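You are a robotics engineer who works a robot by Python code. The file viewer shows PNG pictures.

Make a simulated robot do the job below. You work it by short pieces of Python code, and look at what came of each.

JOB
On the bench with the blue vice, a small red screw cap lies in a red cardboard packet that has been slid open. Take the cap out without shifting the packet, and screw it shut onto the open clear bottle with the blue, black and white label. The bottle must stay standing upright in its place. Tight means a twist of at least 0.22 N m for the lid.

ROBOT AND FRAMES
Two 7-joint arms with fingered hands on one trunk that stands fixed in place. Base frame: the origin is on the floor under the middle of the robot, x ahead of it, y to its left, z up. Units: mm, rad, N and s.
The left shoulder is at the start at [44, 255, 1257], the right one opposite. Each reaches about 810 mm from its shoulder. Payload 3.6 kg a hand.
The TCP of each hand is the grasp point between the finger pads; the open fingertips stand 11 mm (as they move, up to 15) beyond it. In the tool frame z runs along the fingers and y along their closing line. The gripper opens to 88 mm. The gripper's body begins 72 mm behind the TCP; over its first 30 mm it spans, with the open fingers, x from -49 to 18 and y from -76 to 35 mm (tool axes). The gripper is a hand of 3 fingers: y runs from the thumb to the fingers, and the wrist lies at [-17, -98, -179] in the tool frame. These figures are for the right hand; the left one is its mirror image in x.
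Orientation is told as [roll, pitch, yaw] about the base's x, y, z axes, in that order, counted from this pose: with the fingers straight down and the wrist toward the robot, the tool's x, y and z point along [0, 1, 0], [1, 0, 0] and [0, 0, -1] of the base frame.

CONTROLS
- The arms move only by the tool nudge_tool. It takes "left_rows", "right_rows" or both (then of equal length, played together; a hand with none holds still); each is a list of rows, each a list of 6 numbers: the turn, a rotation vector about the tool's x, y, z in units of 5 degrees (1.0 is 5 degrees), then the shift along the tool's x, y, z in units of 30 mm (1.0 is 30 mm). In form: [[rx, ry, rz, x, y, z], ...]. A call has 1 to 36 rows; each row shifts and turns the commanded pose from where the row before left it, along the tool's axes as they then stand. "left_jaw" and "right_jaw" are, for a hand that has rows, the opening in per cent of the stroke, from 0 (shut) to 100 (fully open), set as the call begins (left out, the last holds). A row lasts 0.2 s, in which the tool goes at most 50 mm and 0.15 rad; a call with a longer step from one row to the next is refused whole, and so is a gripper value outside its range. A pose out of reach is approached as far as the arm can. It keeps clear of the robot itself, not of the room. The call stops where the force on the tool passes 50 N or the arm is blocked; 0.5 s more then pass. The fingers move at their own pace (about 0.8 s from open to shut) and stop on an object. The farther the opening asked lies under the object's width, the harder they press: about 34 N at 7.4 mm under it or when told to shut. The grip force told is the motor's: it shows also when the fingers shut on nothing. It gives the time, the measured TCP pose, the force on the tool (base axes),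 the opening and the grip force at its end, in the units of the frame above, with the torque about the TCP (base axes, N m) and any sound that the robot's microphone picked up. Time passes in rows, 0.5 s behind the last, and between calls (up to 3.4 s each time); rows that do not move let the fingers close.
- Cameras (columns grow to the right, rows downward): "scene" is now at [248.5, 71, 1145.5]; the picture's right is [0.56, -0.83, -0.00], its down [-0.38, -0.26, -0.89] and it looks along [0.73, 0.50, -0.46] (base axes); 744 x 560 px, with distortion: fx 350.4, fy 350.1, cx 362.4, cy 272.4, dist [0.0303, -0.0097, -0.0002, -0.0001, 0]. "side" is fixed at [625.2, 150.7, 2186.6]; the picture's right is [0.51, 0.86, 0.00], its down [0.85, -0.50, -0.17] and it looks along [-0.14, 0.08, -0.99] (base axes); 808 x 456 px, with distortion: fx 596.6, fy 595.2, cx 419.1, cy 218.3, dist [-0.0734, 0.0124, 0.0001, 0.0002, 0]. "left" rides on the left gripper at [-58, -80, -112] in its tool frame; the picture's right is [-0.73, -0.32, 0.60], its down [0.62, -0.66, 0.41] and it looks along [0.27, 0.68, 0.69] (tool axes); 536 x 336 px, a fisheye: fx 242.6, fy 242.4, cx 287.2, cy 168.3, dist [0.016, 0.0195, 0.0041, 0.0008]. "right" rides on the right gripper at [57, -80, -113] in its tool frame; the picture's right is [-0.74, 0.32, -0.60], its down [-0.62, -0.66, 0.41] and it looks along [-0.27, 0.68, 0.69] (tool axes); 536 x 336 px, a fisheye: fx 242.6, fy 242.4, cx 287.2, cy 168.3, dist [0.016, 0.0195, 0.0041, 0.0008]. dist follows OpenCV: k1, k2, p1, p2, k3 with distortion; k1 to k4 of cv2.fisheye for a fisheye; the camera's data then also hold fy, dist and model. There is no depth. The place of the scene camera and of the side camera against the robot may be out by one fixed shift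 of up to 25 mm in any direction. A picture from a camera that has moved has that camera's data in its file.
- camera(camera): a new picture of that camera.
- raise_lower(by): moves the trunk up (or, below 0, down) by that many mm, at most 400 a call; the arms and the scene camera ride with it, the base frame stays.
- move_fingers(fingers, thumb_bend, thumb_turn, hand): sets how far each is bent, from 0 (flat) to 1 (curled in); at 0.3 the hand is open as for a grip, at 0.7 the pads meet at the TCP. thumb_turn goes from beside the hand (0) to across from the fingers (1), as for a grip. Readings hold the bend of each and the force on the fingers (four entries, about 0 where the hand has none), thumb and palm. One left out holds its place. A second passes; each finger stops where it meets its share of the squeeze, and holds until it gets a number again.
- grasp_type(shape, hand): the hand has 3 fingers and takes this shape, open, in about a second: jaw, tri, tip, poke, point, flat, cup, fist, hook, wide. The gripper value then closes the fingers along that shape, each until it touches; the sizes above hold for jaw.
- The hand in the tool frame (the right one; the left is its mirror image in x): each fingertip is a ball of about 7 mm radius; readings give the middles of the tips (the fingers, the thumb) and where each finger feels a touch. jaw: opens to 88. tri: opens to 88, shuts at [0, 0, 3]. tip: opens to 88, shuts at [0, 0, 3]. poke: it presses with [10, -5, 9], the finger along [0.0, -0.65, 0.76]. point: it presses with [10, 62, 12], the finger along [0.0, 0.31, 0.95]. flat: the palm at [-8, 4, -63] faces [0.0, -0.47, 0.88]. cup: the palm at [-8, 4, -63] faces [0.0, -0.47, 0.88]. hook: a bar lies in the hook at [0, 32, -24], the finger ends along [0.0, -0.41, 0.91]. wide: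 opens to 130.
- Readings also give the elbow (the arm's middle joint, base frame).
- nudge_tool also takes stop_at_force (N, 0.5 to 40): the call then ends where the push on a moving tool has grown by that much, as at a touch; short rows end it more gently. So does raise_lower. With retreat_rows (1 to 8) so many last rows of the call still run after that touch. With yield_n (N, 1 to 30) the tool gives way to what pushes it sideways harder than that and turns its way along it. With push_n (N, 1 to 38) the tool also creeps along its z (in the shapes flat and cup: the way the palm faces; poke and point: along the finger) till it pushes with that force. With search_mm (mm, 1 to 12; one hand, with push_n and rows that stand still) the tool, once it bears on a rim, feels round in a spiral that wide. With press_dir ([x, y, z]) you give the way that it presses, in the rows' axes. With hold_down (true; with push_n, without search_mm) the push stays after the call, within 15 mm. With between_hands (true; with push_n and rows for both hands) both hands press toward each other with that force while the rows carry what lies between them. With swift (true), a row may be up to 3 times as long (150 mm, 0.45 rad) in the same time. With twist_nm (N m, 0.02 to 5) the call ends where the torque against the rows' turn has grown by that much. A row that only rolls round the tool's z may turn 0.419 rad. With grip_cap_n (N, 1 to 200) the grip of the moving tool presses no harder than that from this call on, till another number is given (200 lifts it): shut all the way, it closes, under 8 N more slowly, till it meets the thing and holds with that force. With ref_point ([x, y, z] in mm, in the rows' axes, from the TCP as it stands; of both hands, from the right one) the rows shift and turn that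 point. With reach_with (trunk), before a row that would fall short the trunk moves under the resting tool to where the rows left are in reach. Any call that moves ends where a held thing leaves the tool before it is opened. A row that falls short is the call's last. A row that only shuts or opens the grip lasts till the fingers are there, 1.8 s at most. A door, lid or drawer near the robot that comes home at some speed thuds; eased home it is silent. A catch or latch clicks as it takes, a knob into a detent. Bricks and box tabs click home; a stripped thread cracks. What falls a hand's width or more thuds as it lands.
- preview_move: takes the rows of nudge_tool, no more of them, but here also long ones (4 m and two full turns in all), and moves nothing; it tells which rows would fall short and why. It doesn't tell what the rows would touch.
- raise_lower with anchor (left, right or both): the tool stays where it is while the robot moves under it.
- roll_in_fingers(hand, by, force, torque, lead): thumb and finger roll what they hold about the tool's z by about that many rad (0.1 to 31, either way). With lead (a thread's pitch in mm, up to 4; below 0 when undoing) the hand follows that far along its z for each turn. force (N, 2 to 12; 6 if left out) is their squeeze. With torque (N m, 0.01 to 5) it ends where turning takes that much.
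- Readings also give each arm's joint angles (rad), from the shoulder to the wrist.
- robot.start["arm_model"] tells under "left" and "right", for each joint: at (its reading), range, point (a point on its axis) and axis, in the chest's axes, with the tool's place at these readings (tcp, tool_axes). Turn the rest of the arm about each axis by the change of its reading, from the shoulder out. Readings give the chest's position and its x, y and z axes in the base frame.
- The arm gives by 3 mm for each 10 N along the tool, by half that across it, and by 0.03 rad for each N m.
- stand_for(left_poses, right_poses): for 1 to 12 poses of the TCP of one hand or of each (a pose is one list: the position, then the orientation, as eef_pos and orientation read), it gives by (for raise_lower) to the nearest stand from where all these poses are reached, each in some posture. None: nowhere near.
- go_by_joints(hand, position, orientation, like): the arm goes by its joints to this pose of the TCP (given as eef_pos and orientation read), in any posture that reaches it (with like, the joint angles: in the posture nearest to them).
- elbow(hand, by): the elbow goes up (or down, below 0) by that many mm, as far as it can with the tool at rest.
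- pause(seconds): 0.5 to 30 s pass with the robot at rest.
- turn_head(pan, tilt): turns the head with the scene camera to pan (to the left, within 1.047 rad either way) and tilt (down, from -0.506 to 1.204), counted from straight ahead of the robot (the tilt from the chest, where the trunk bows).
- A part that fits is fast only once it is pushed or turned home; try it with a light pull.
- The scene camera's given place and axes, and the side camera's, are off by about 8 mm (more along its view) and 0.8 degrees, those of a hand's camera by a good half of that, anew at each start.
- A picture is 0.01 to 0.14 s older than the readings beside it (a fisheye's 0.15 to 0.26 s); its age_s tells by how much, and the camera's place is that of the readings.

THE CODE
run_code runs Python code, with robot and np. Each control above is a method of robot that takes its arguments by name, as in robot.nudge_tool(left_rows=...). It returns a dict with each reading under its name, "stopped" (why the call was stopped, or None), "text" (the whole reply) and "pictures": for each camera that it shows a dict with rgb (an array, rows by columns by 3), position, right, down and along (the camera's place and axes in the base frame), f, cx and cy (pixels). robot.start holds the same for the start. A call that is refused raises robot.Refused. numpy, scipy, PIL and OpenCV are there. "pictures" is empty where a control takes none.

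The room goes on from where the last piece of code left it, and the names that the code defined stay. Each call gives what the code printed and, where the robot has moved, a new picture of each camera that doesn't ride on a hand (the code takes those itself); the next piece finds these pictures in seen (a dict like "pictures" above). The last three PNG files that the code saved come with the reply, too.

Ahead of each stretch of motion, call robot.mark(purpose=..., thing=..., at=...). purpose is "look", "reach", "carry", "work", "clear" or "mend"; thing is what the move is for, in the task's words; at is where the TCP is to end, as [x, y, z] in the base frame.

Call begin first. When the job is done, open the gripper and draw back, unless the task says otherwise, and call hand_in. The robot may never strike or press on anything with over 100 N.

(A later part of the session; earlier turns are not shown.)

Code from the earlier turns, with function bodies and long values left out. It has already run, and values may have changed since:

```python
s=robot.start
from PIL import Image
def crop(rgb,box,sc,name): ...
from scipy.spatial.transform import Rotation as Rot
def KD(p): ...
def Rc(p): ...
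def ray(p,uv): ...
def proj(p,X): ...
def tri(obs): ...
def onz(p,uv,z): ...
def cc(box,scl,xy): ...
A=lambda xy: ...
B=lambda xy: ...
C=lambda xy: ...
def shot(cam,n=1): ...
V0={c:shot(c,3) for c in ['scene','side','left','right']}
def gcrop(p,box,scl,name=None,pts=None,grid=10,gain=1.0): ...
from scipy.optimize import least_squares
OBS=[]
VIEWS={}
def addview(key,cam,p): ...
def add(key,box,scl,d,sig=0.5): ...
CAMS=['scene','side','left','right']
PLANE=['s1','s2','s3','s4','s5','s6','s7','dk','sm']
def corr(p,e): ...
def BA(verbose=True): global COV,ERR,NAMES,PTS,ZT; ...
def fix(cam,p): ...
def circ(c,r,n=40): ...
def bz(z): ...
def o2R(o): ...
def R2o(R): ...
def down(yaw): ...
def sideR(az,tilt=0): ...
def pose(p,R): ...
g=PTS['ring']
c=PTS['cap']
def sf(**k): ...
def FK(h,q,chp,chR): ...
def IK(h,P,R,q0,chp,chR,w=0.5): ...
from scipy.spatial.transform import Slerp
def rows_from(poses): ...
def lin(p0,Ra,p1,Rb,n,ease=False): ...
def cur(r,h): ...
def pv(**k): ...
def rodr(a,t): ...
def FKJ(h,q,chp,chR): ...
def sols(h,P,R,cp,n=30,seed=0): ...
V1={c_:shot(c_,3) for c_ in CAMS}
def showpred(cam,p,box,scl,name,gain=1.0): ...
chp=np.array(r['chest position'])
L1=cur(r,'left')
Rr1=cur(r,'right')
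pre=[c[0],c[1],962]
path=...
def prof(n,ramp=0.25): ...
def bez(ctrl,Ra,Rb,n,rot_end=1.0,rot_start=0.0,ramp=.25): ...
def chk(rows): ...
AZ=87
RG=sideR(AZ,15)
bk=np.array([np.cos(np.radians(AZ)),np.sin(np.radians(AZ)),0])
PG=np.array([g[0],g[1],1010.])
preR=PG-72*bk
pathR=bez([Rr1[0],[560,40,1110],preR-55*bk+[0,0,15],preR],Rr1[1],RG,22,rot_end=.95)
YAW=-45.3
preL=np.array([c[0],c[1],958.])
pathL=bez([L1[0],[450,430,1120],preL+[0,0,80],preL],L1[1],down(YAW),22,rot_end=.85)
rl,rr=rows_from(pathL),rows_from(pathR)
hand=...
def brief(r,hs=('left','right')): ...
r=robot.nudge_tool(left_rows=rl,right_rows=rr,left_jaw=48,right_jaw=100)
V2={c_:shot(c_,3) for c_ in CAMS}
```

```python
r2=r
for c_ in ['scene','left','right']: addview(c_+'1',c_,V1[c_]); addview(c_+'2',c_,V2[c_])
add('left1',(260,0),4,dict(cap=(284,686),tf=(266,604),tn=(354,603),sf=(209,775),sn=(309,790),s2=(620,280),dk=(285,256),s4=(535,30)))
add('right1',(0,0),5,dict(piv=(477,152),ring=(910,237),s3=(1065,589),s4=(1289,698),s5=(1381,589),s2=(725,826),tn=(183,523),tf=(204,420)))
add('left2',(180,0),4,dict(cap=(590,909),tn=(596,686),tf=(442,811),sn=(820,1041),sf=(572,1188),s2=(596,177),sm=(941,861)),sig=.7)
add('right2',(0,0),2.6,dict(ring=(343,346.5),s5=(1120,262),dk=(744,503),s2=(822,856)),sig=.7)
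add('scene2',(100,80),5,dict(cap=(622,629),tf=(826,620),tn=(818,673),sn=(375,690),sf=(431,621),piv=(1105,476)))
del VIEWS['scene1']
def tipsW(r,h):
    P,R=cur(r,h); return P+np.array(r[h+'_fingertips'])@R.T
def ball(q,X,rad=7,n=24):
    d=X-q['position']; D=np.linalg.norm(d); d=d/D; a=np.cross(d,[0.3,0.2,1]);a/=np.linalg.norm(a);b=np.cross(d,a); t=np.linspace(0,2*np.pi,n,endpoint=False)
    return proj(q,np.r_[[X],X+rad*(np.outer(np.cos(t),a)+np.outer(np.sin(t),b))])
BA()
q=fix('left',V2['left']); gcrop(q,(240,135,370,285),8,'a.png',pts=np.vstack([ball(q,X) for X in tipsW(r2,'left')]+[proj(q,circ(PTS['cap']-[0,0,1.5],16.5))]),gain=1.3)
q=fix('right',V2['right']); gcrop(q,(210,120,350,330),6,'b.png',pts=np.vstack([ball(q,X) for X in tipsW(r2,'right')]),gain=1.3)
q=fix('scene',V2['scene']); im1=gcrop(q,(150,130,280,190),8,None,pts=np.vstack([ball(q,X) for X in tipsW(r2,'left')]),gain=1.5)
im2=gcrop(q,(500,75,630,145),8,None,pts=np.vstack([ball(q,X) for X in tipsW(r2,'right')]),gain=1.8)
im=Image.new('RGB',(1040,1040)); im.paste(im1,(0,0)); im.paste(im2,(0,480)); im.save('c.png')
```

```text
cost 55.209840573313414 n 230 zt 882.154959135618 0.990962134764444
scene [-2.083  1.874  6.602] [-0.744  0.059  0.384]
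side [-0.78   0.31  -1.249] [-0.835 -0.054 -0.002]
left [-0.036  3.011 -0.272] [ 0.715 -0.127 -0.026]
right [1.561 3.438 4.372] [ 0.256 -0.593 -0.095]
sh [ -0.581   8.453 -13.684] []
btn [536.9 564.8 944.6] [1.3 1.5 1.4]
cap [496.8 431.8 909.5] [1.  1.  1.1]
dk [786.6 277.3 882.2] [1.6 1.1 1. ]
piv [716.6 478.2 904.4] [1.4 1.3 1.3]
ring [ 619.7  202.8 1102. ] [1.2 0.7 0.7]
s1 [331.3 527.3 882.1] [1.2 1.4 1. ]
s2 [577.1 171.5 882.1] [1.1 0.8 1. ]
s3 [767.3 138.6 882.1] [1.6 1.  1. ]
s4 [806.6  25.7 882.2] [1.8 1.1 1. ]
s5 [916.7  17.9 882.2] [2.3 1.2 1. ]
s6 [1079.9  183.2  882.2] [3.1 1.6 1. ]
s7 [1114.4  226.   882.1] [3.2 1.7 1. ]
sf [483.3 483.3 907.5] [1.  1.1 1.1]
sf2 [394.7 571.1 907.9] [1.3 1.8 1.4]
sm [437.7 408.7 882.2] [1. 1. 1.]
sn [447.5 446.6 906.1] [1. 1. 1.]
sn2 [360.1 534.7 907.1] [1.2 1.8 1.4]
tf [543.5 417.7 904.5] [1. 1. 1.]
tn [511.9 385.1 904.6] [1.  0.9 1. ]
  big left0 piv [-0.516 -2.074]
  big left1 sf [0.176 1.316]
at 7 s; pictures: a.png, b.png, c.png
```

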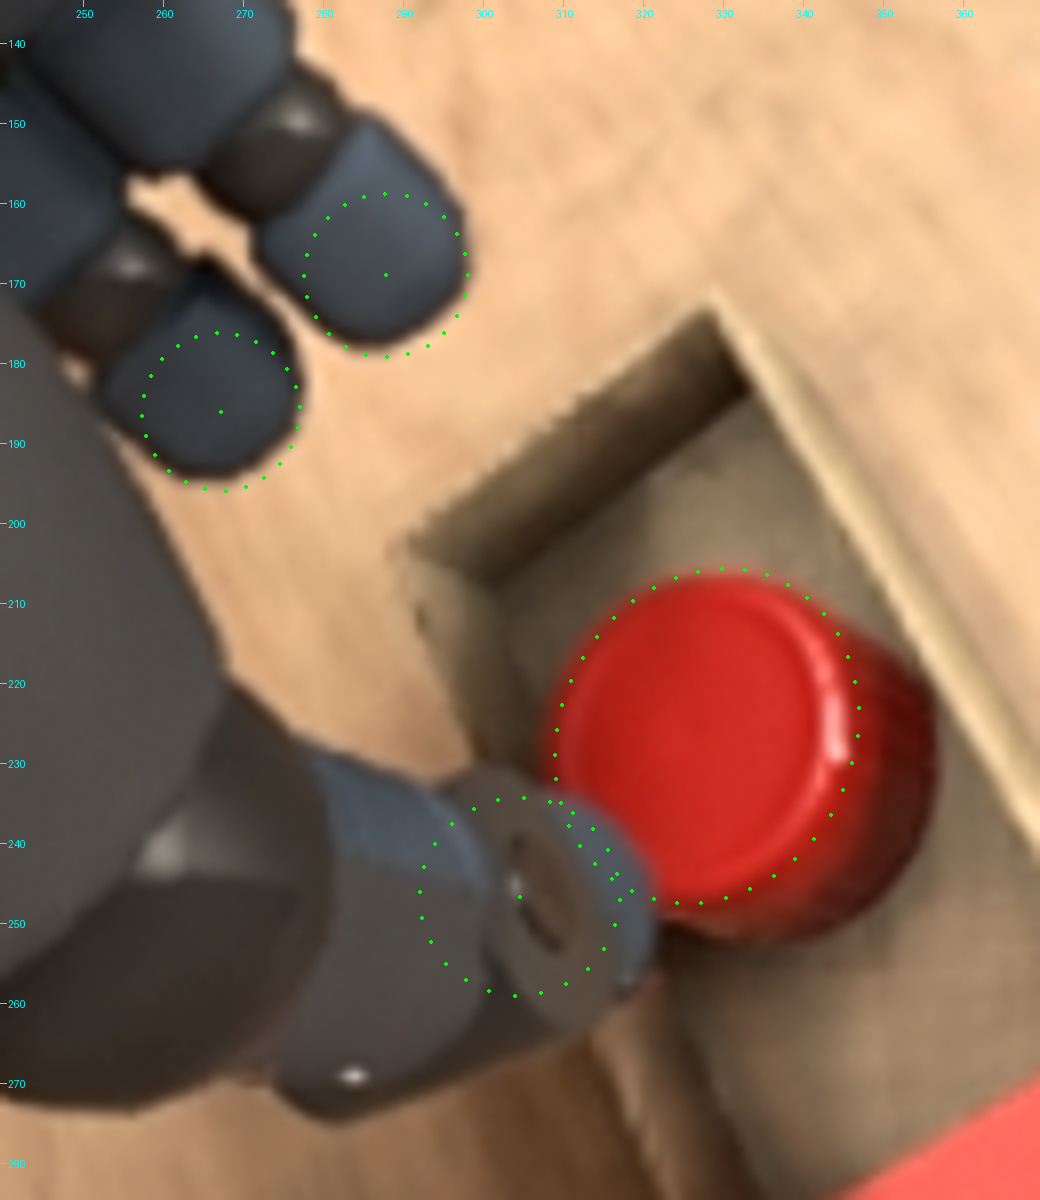

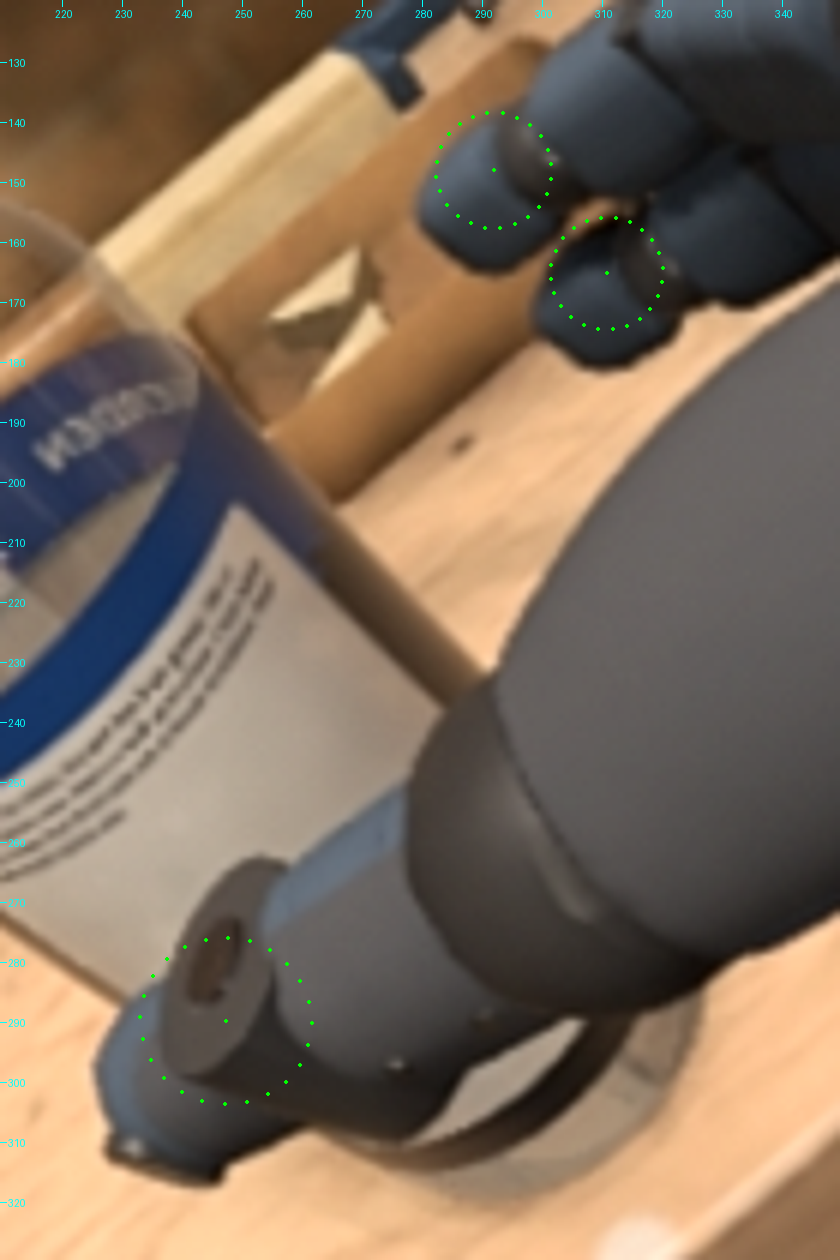

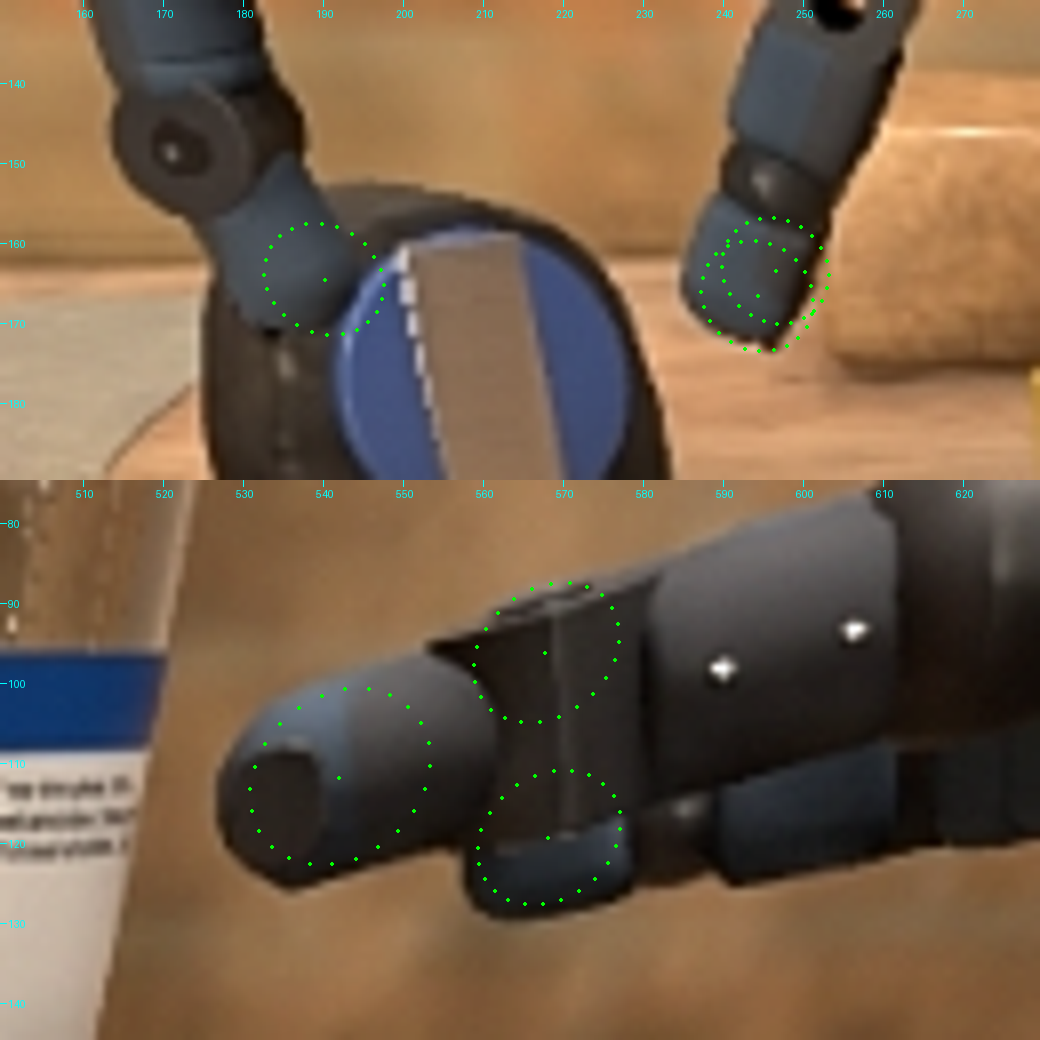

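```python
print(V1['scene']['position'],V2['scene']['position'])
RD={'0':s,'2':r2}
MOUNT={}
for h in ['left','right']:
    ts=[];Rs=[]
    for k,rr_ in list(RD.items()):
        P,R=cur(rr_,h); p=VIEWS[h+k][1]; ts.append(R.T@(p['position']-P)); Rs.append(R.T@Rc(p).T)
    P,R={'left':L1,'right':Rr1}[h]; p=V1[h]; ts.append(R.T@(p['position']-P)); Rs.append(R.T@Rc(p).T)
    print(h,np.array(ts)); Rm=Rot.from_matrix(Rs).mean().as_matrix(); print([Rot.from_matrix(Rm.T@x).as_rotvec() for x in Rs])
    MOUNT[h]=(np.mean(ts,0),Rm)
def toolcam(h,e=None):
    p=dict(V0[h]); p['position']=MOUNT[h][0]; p['right'],p['down'],p['along']=MOUNT[h][1].T
    return corr(p,ERR[h] if e is None else e)
def tcp_from_cam(h,p):
    R=Rc(p).T@MOUNT[h][1].T; return p['position']-R@MOUNT[h][0],R
TIPOBS=[('left',[-9.9,27.7,3.9],(287.6,167.4),1.0),('left',[9.9,27.9,3.9],(267.3,184.4),1.0),
        ('right',[10,51.6,2.4],(288.9,155.2),1.0),('right',[-9.5,51.2,2.4],(308.4,171.6),1.0)]
WOBS=[]
def tipsC(r,h,p):
    P,R=tcp_from_cam(h,p); return P+np.array(r[h+'_fingertips'])@R.T
tl=tipsC(r2,'left',V2['left']); tr=tipsC(r2,'right',V2['right'])
WOBS+=[('scene2',tl[0],(242.2,165.8),1.2),('scene2',tl[2],(186.3,163.0),1.5),('scene2',tr[2],(539.0,113.0),1.8),('scene2',tr[1],(567,121),1.5)]
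def BA(verbose=True):
    global ERR,PTS,ZT,COV,NAMES,QV
    names=sorted(set(o[1] for o in OBS)); NAMES=names
    X0=[PTS[nm] if nm in PTS else tri([(VIEWS[k][1],uv) for k,n,uv,sg in OBS if n==nm])[0] for nm in names]
    vk=[k for k in VIEWS if VIEWS[k][0]!='side']; nv=len(vk); o0=28+6*nv
    x0=np.r_[np.zeros(24+3),885,np.zeros(6*nv),np.ravel(X0)]
    byv={k:[o for o in OBS if o[0]==k] for k in VIEWS}
    def res(x,keep=False):
        E={c:x[6*i:6*i+6] for i,c in enumerate(CAMS)}; sh=x[24:27]; zt=x[27]; X=dict(zip(names,x[o0:].reshape(-1,3))); W=dict(zip(vk,x[28:o0].reshape(-1,6)))
        r=[];Q={}
        for k,(c,p) in VIEWS.items():
            Q[k]=corr(p,E[c]+W.get(k,0))
            if c in('scene','side'): Q[k]['position']=Q[k]['position']+sh
            if byv[k]: r+=list(((proj(Q[k],[X[o[1]] for o in byv[k]])-np.array([o[2] for o in byv[k]]))/np.array([o[3] for o in byv[k]])[:,None]).ravel())
        for c in CAMS:
            f=1 if c in('scene','side') else .55
            r+=list(E[c][:3]/(np.array([4.5,4.5,7])*f))+list(E[c][3:]/(0.008*f))
        r+=list(sh/10)
        for k in vk: r+=list(W[k][:3]/.7)+list(W[k][3:]/.0015)
        for n in PLANE: r.append((X[n][2]-zt)/.3)
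        for h,Xt,uv,sg in TIPOBS: r+=list((proj(toolcam(h,E[h]),Xt)[0]-uv)/sg)
        for k,Xw,uv,sg in WOBS: r+=list((proj(Q[k],Xw)[0]-uv)/sg)
        return (np.array(r),Q,W) if keep else np.array(r)
    o=least_squares(res,x0,loss='soft_l1',f_scale=2,x_scale='jac'); x=o.x
    ERR={c:x[6*i:6*i+6] for i,c in enumerate(CAMS)}; ERR['sh']=x[24:27]; ZT=x[27]; PTS=dict(zip(names,x[o0:].reshape(-1,3)))
    COV=np.linalg.inv(o.jac.T@o.jac); sd_=np.sqrt(np.diag(COV))[o0:].reshape(-1,3)
    rr_,QV,W=res(x,True)
    if verbose:
        print('cost',o.cost,'n',len(o.fun),len(x),'zt',ZT,np.sqrt(COV[27,27]))
        for c in ERR: print(c,ERR[c][:3],np.degrees(ERR[c][3:]))
        for k in W: print(k,W[k][:3].round(1),np.degrees(W[k][3:]).round(2))
        for n,s_ in zip(names,sd_):
            if n in('cap','ring','tn','tf','sn','sf'): print(n,PTS[n].round(1),s_.round(1))
        print('tip res',rr_[-2*(len(TIPOBS)+len(WOBS)):].round(1))
BA()
print(tcp_from_cam('left',V2['left'])[0],tcp_from_cam('right',V2['right'])[0])
```

```text
[ 261.9   70.7 1037.9] [ 262.7   70.7 1038.8]
left [[ -58.249  -81.103 -114.641]
 [ -57.099  -80.221 -112.737]
 [ -56.747  -78.77  -112.908]]
[array([ 0., -0.,  0.]), array([-0.001,  0.001, -0.001]), array([ 0.   , -0.001,  0.001])]
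right [[  57.154  -78.266 -111.858]
 [  56.425  -78.888 -112.873]
 [  57.854  -80.042 -113.116]]
[array([ 0.002, -0.   , -0.   ]), array([-0.   , -0.001, -0.002]), array([-0.001,  0.001,  0.002])]
cost 58.1201642562266 n 294 133 zt 880.2841960071445 0.8514746978307912
scene [-0.601  3.845  6.786] [-0.501  0.047  0.57 ]
side [ 0.659 -0.764 -5.971] [-0.678  0.025  0.151]
left [0.453 4.914 0.924] [ 0.517 -0.001  0.199]
right [ 3.82  -0.657  5.04 ] [ 0.328 -0.672  0.242]
sh [  0.901   8.652 -10.862] []
scene0 [-0.1 -0.2  0.1] [-0.05  0.01 -0.  ]
left0 [ 0.  -0.6 -0. ] [-0.    0.    0.01]
right0 [ 0.3  0.  -0.4] [ 0.05 -0.02 -0.04]
scene2 [ 0.1  0.2 -0. ] [ 0.04 -0.01  0.02]
left1 [ 0.4  0.1 -0.1] [ 0.03 -0.02  0.02]
left2 [-1.2 -0.2  0.2] [-0.03  0.05 -0.01]
right1 [0.2 0.5 0.1] [ 0.02 -0.02  0.07]
right2 [-0.4  1.   0.5] [ 0.02 -0.    0.  ]
cap [499.5 432.3 907.1] [0.9 0.8 0.9]
ring [ 623.6  202.7 1102.1] [1.  0.6 0.7]
sf [485.7 484.1 904.9] [1. 1. 1.]
sn [449.7 447.2 903.7] [0.9 0.8 0.9]
tf [546.5 418.3 902. ] [1.  0.8 0.9]
tn [514.7 385.3 902.4] [0.9 0.7 0.8]
tip res [ 0.6  0.6  0.1  0.8  0.4 -1.5 -0.2 -0.8 -0.1  0.   1.   0.4  0.6 -0.2
 -0.2 -0.9]
[498.65  431.46  956.706] [ 613.21   131.224 1010.984]
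at 7 s; pictures: none, as the robot has not moved
```

```python
c=PTS['cap']; g=PTS['ring']
def bz(z): return [g[0],g[1],z]
q=QV['left2']; gcrop(q,(285,165,395,275),9,'a.png',pts=proj(q,np.r_[circ(c-[0,0,2],16.5),circ(c-[0,0,20],16.8)]),gain=1.4)
pp=np.r_[circ(g,16.8),circ(bz(g[2]+21),13),circ(bz(ZT+20),37),circ(bz(ZT+141),37,60),circ(bz(ZT+100),37)]
q=QV['right2']; gcrop(q,(80,80,340,330),4.5,'b.png',pts=proj(q,pp),gain=1.3)
q=QV['scene2']; gcrop(q,(400,0,560,270),4.5,'c.png',pts=proj(q,pp),gain=1.4)
```

```text
at 7 s; pictures: a.png, b.png, c.png
```

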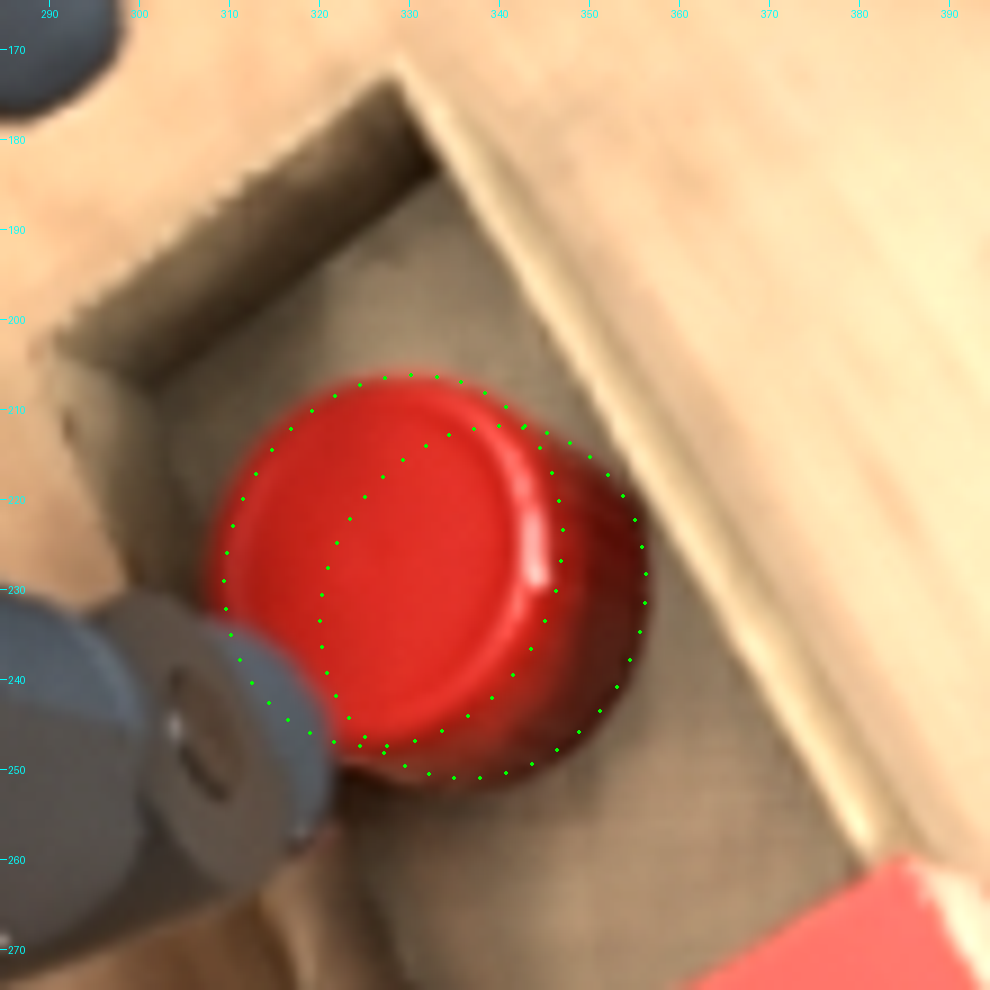

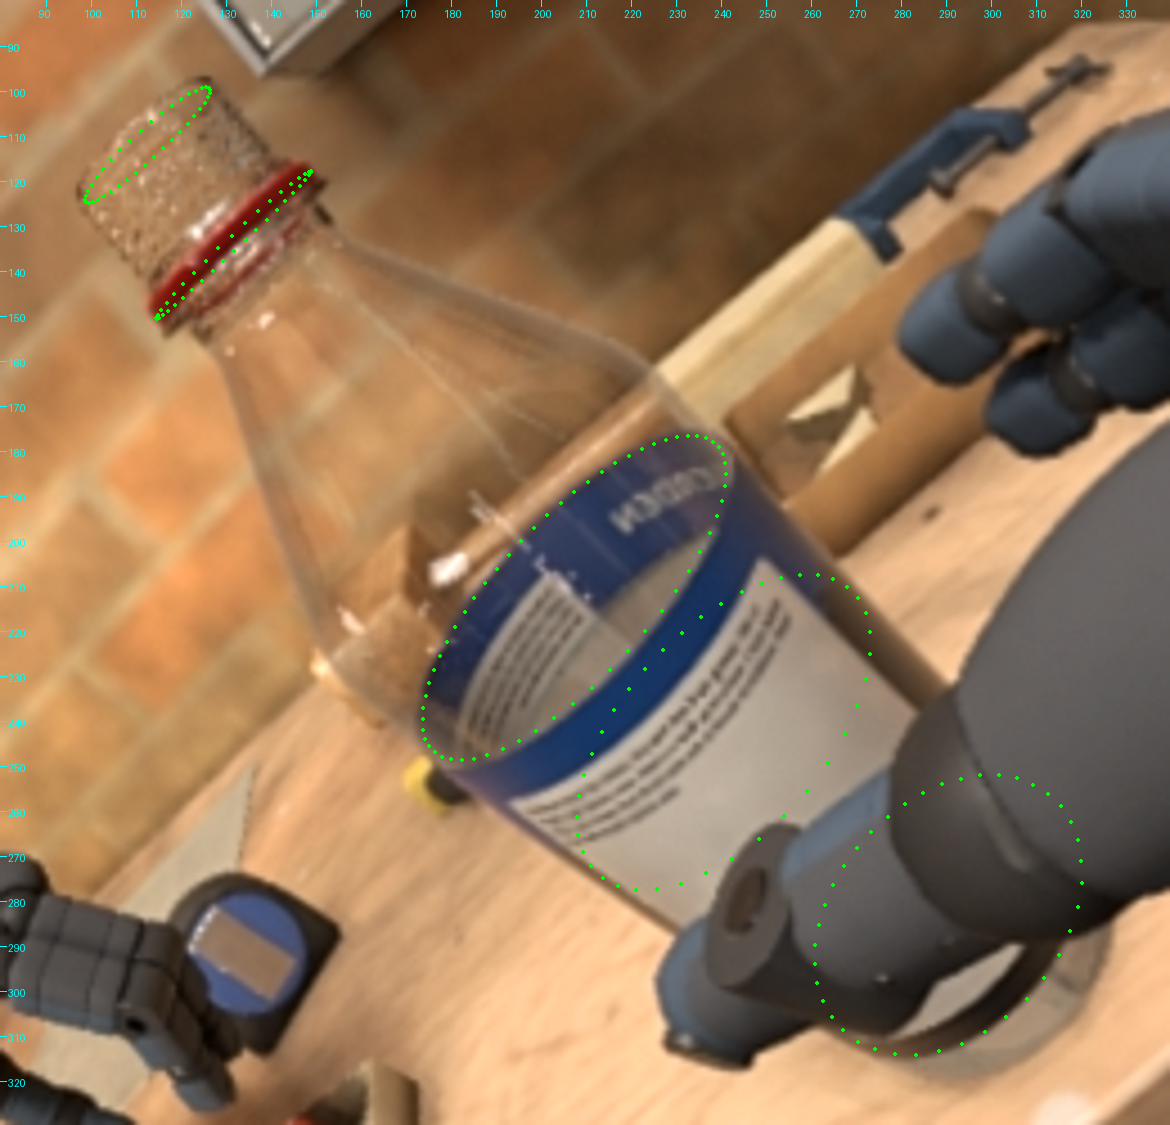

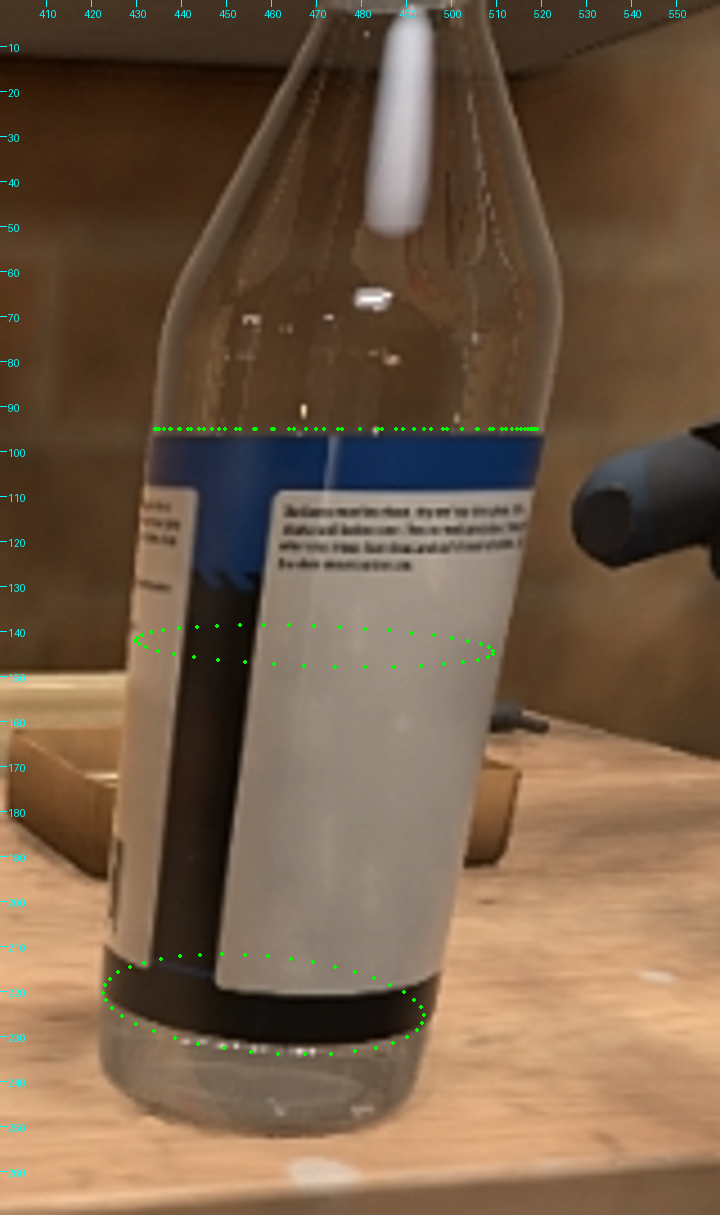

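```python
def est(r,h,p=None):
    P,R=cur(r,h)
    if p is None: p=robot.camera(camera=h)['pictures'][h]
    P2,R2=tcp_from_cam(h,p)
    return (P+P2)/2, Rot.from_matrix([R,R2]).mean().as_matrix()
Lp,LR=est(r2,'left',V2['left']); Rp,RR=est(r2,'right',V2['right'])
RL=down(YAW); tgtL=np.array([c[0],c[1],c[2]-7+3.2])-1.5*RL[:,1]
tgtR=np.array([g[0],g[1],1008.])-1.0*bk-0.6*RG[:,1]
pathL=bez([Lp,[tgtL[0],tgtL[1],Lp[2]-12],tgtL+[0,0,20],tgtL],LR,RL,14,rot_end=.5,ramp=.15)
pathR=bez([Rp,tgtR-55*bk,tgtR-30*bk,tgtR],RR,RG,14,rot_end=.5,ramp=.15)
rl,rr=rows_from(pathL),rows_from(pathR); print(tgtL,tgtR,chk(rl),chk(rr)); print(pv(left_rows=rl,right_rows=rr))
robot.mark(purpose="reach",thing="small red screw cap (left hand) and the clear bottle (right hand)",at=[float(v) for v in tgtL])
r3=r=robot.nudge_tool(left_rows=rl,right_rows=rr,stop_at_force=5); brief(r)
V3={c_:shot(c_,2) for c_ in CAMS}
print(tcp_from_cam('left',V3['left'])[0],tcp_from_cam('right',V3['right'])[0])
q=fix('left',V3['left']); gcrop(q,(200,100,420,300),5,'a.png',pts=proj(q,circ(c-[0,0,2],17.3)),gain=1.3)
q=fix('scene',V3['scene']); gcrop(q,(140,150,300,250),7,'b.png',gain=1.4)
q=fix('right',V3['right']); gcrop(q,(40,0,440,336),3,'c.png',pts=proj(q,np.r_[circ(g,16.8),circ(bz(ZT+140),38,60)]),gain=1.3)
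```

```text
[498.414 433.395 903.305] [ 622.913  201.752 1008.   ] max rot 0.000 max step 4.5 n 14 max rot 0.000 max step 6.0 n 14
every row is in reach
left fingertips at the last pose, as now bent (base frame): [[511.0, 406.0, 901.0], [525.0, 420.0, 901.0], [478.0, 453.0, 903.0]]
right fingertips at the last pose, as now bent (base frame): [[675.0, 204.0, 1016.0], [675.0, 199.0, 996.0], [573.0, 205.0, 1007.0]]
t 10.9 stopped None
left [497.4, 432.3, 904.9] [-0.002, -0.001, -0.798] F [0.1, 0.1, -0.5] T [0.01, -0.01, -0.01] gap 40.8 grip 0.1
   tips [[-9.9, 27.7, 3.9], [9.9, 27.9, 3.9], [0.5, -27.9, 2.4]] ff [0.1, 0.0, 0.0, 0.1, 0.0, 0.1] q [-0.794, 1.894, 0.513, 1.627, 2.325, -0.642, -0.941]
right [623.6, 201.0, 1007.6] [1.31, 0.001, -0.053] F [-0.4, -0.7, 1.1] T [0.05, 0.01, -0.03] gap 87.7 grip 0.1
   tips [[10.0, 51.6, 2.4], [-9.5, 51.2, 2.4], [-0.6, -50.5, 0.6]] ff [0.0, 0.0, 0.0, 0.0, 0.1, 0.1] q [1.262, -0.042, -1.271, 1.122, -2.77, 0.353, -1.051]
left joints allow a turn about the tool's z of: [2.269, -0.698]
right joints allow a turn about the tool's z of: [1.396, -1.047]
[497.861 432.136 902.954] [ 623.835  202.301 1006.29 ]
at 11 s; pictures: scene, side, a.png, b.png, c.png
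```

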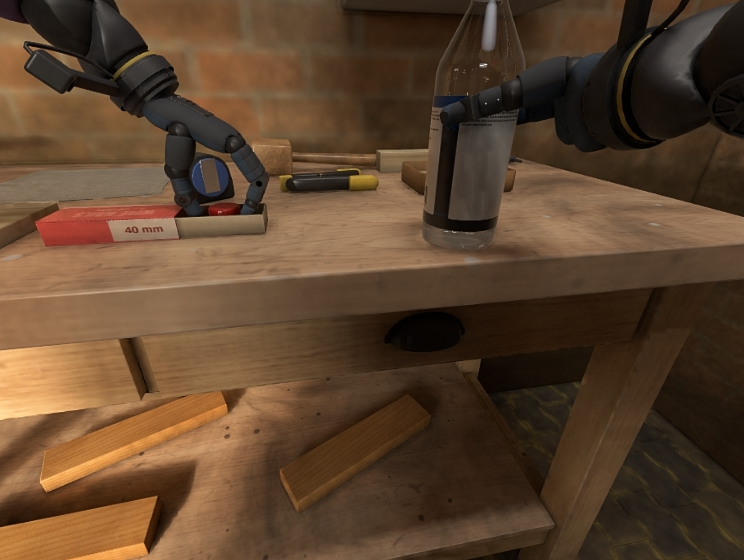

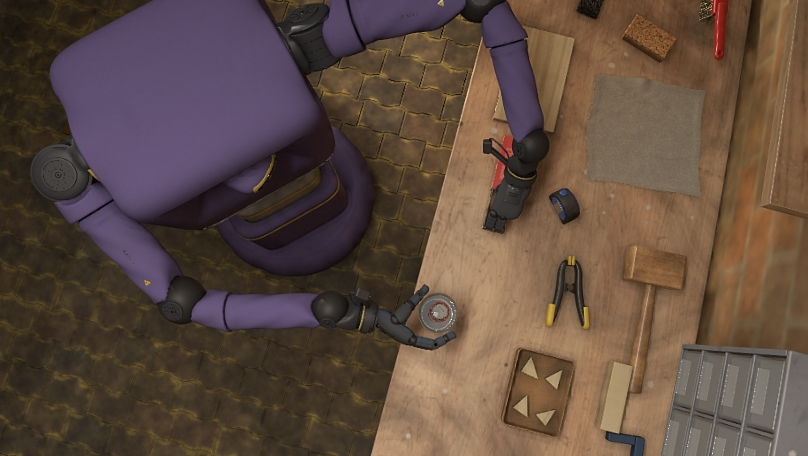

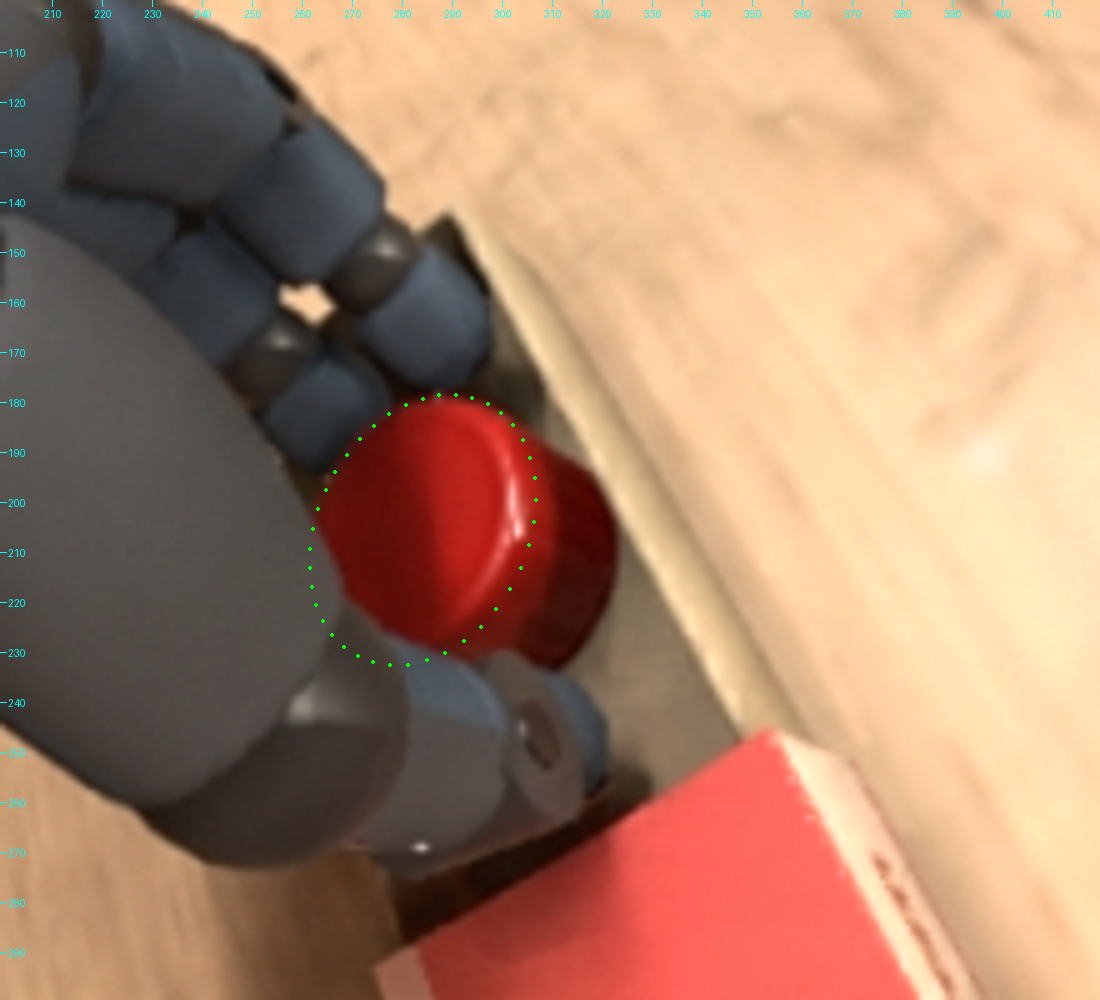

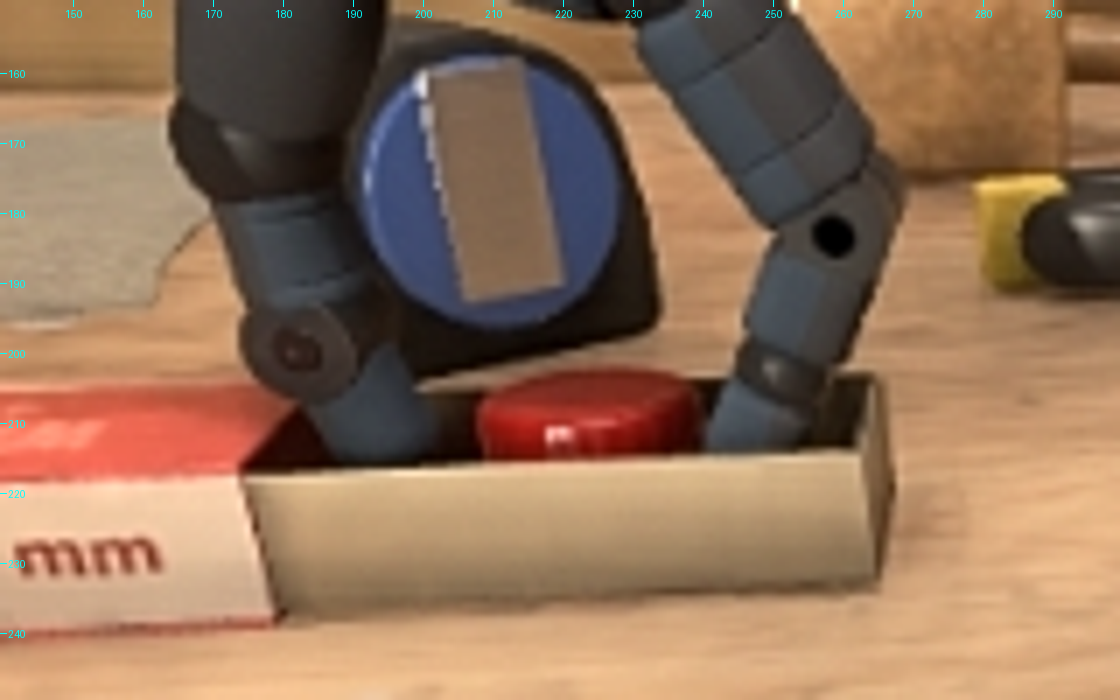

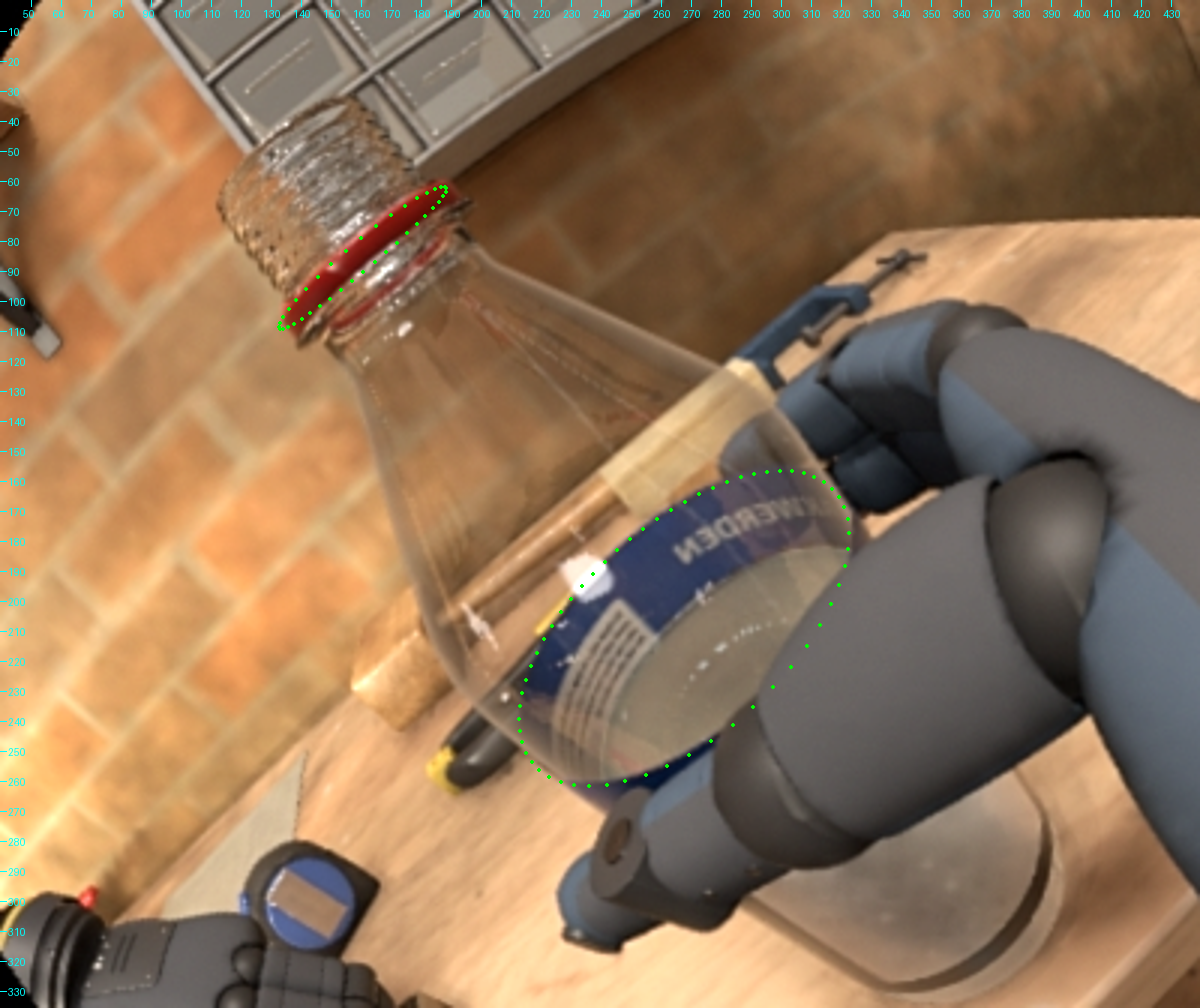

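```python
q=fix('side',V3['side']); gcrop(q,(390,275,480,360),11,'a.png',pts=np.vstack([ball(q,X) for X in tipsC(r3,'right',V3['right'])]+[proj(q,circ(bz(1008),38))]),gain=1.3)
P,R=est(r3,'right',V3['right']); print('bottle in right tool',R.T@(np.array(bz(P[2]))-P))
P,R=est(r3,'left',V3['left']); print('cap in left tool',R.T@(c-P))
```

```text
bottle in right tool [ 0.274 -0.21   1.023]
cap in left tool [ 1.388  1.207 -3.179]
at 11 s; pictures: a.png
```

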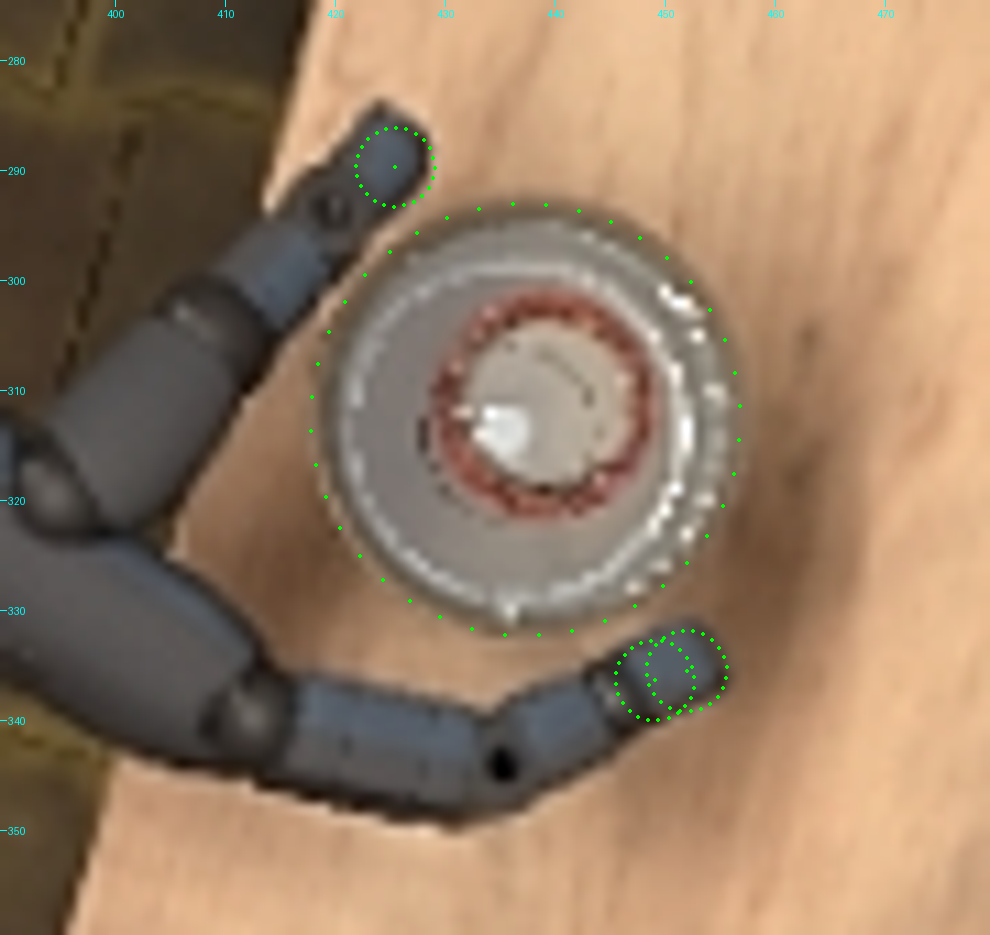

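```python
robot.mark(purpose="reach",thing="small red screw cap (left hand) and the clear bottle (right hand)",at=[498.6,433.0,903.3])
Z=[0.]*6
r4=r=robot.nudge_tool(left_rows=[[0,0,0,1.1/30,0,0.7/30],Z,Z,Z,Z],right_rows=[[0,0,0,0,-0.9/30,-0.5/30],Z,Z,Z,Z],left_jaw=0,right_jaw=0,grip_cap_n=7.5); print(r['text'])
V4={c_:shot(c_,2) for c_ in CAMS}
q=fix('left',V4['left']); gcrop(q,(200,100,420,300),5,'a.png',pts=proj(q,circ(c-[0,0,2],17.3)),gain=1.3)
q=fix('scene',V4['scene']); gcrop(q,(140,150,300,250),7,'b.png',gain=1.4)
q=fix('right',V4['right']); gcrop(q,(40,0,440,336),3,'c.png',pts=proj(q,np.r_[circ(g,16.8),circ(bz(ZT+140),38,60)]),gain=1.3)
```

```text
t: 12.4
left_eef_pos: [497.2, 433.1, 904.2]
left_orientation: [-0.002, -0.001, -0.798]
left_ft_force: [-0.4, -0.6, -0.6]
left_mean force: [-0.16, -0.03, -0.12]
left_torque: [0.01, -0.02, 0.0]
left_finger_gap: 28.2
left_grip_force: 7.0
left_shape: jaw
left_bend: [0.58, 0.56, 1.0]
left_finger forces: [2.8, 3.6, 0.1, 0.0, 6.2, 0.1]
left_fingertips: [[-10.2, 21.0, 3.2], [10.0, 21.2, 3.1], [-0.4, -23.8, 2.5]]
left_touch: [[-6.8, 16.2, 2.4], [7.6, 16.8, 2.5], [0.2, -17.2, 2.0]]
left_joint angles: [-0.801, 1.895, 0.517, 1.62, 2.332, -0.642, -0.949]
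left_elbow: [176.7, 547.2, 1207.0]
right_eef_pos: [622.6, 201.5, 1006.7]
right_orientation: [1.31, 0.001, -0.053]
right_ft_force: [0.6, 0.1, 0.7]
right_mean force: [0.57, 0.15, -0.14]
right_torque: [0.01, -0.03, -0.01]
right_finger_gap: 73.4
right_grip_force: 7.0
right_shape: jaw
right_bend: [0.37, 0.37, 0.98]
right_finger forces: [2.7, 5.0, 0.0, 0.0, 6.6, 0.0]
right_fingertips: [[10.1, 44.2, 3.6], [-10.2, 43.7, 4.2], [0.3, -42.1, 2.7]]
right_touch: [[8.9, 38.0, 1.0], [-9.9, 38.6, 2.2], [0.0, -36.1, 3.9]]
right_joint angles: [1.274, -0.033, -1.292, 1.131, -2.789, 0.353, -1.007]
right_elbow: [358.0, -214.1, 1035.3]
left joints allow a turn about the tool's z of: [2.269, -0.698]
right joints allow a turn about the tool's z of: [1.396, -1.047]
trunk travel left (down, up): [-300.0, 457.0]
chest position: [54.6, 2.1, 1158.1]
chest axes: [[0.9911, -0.0002, -0.133], [0.0, 1.0, -0.0015], [0.133, 0.0014, 0.9911]]
head pan, tilt: [0.599, 0.471]
at 12 s; pictures: scene, side, a.png, b.png, c.png
```

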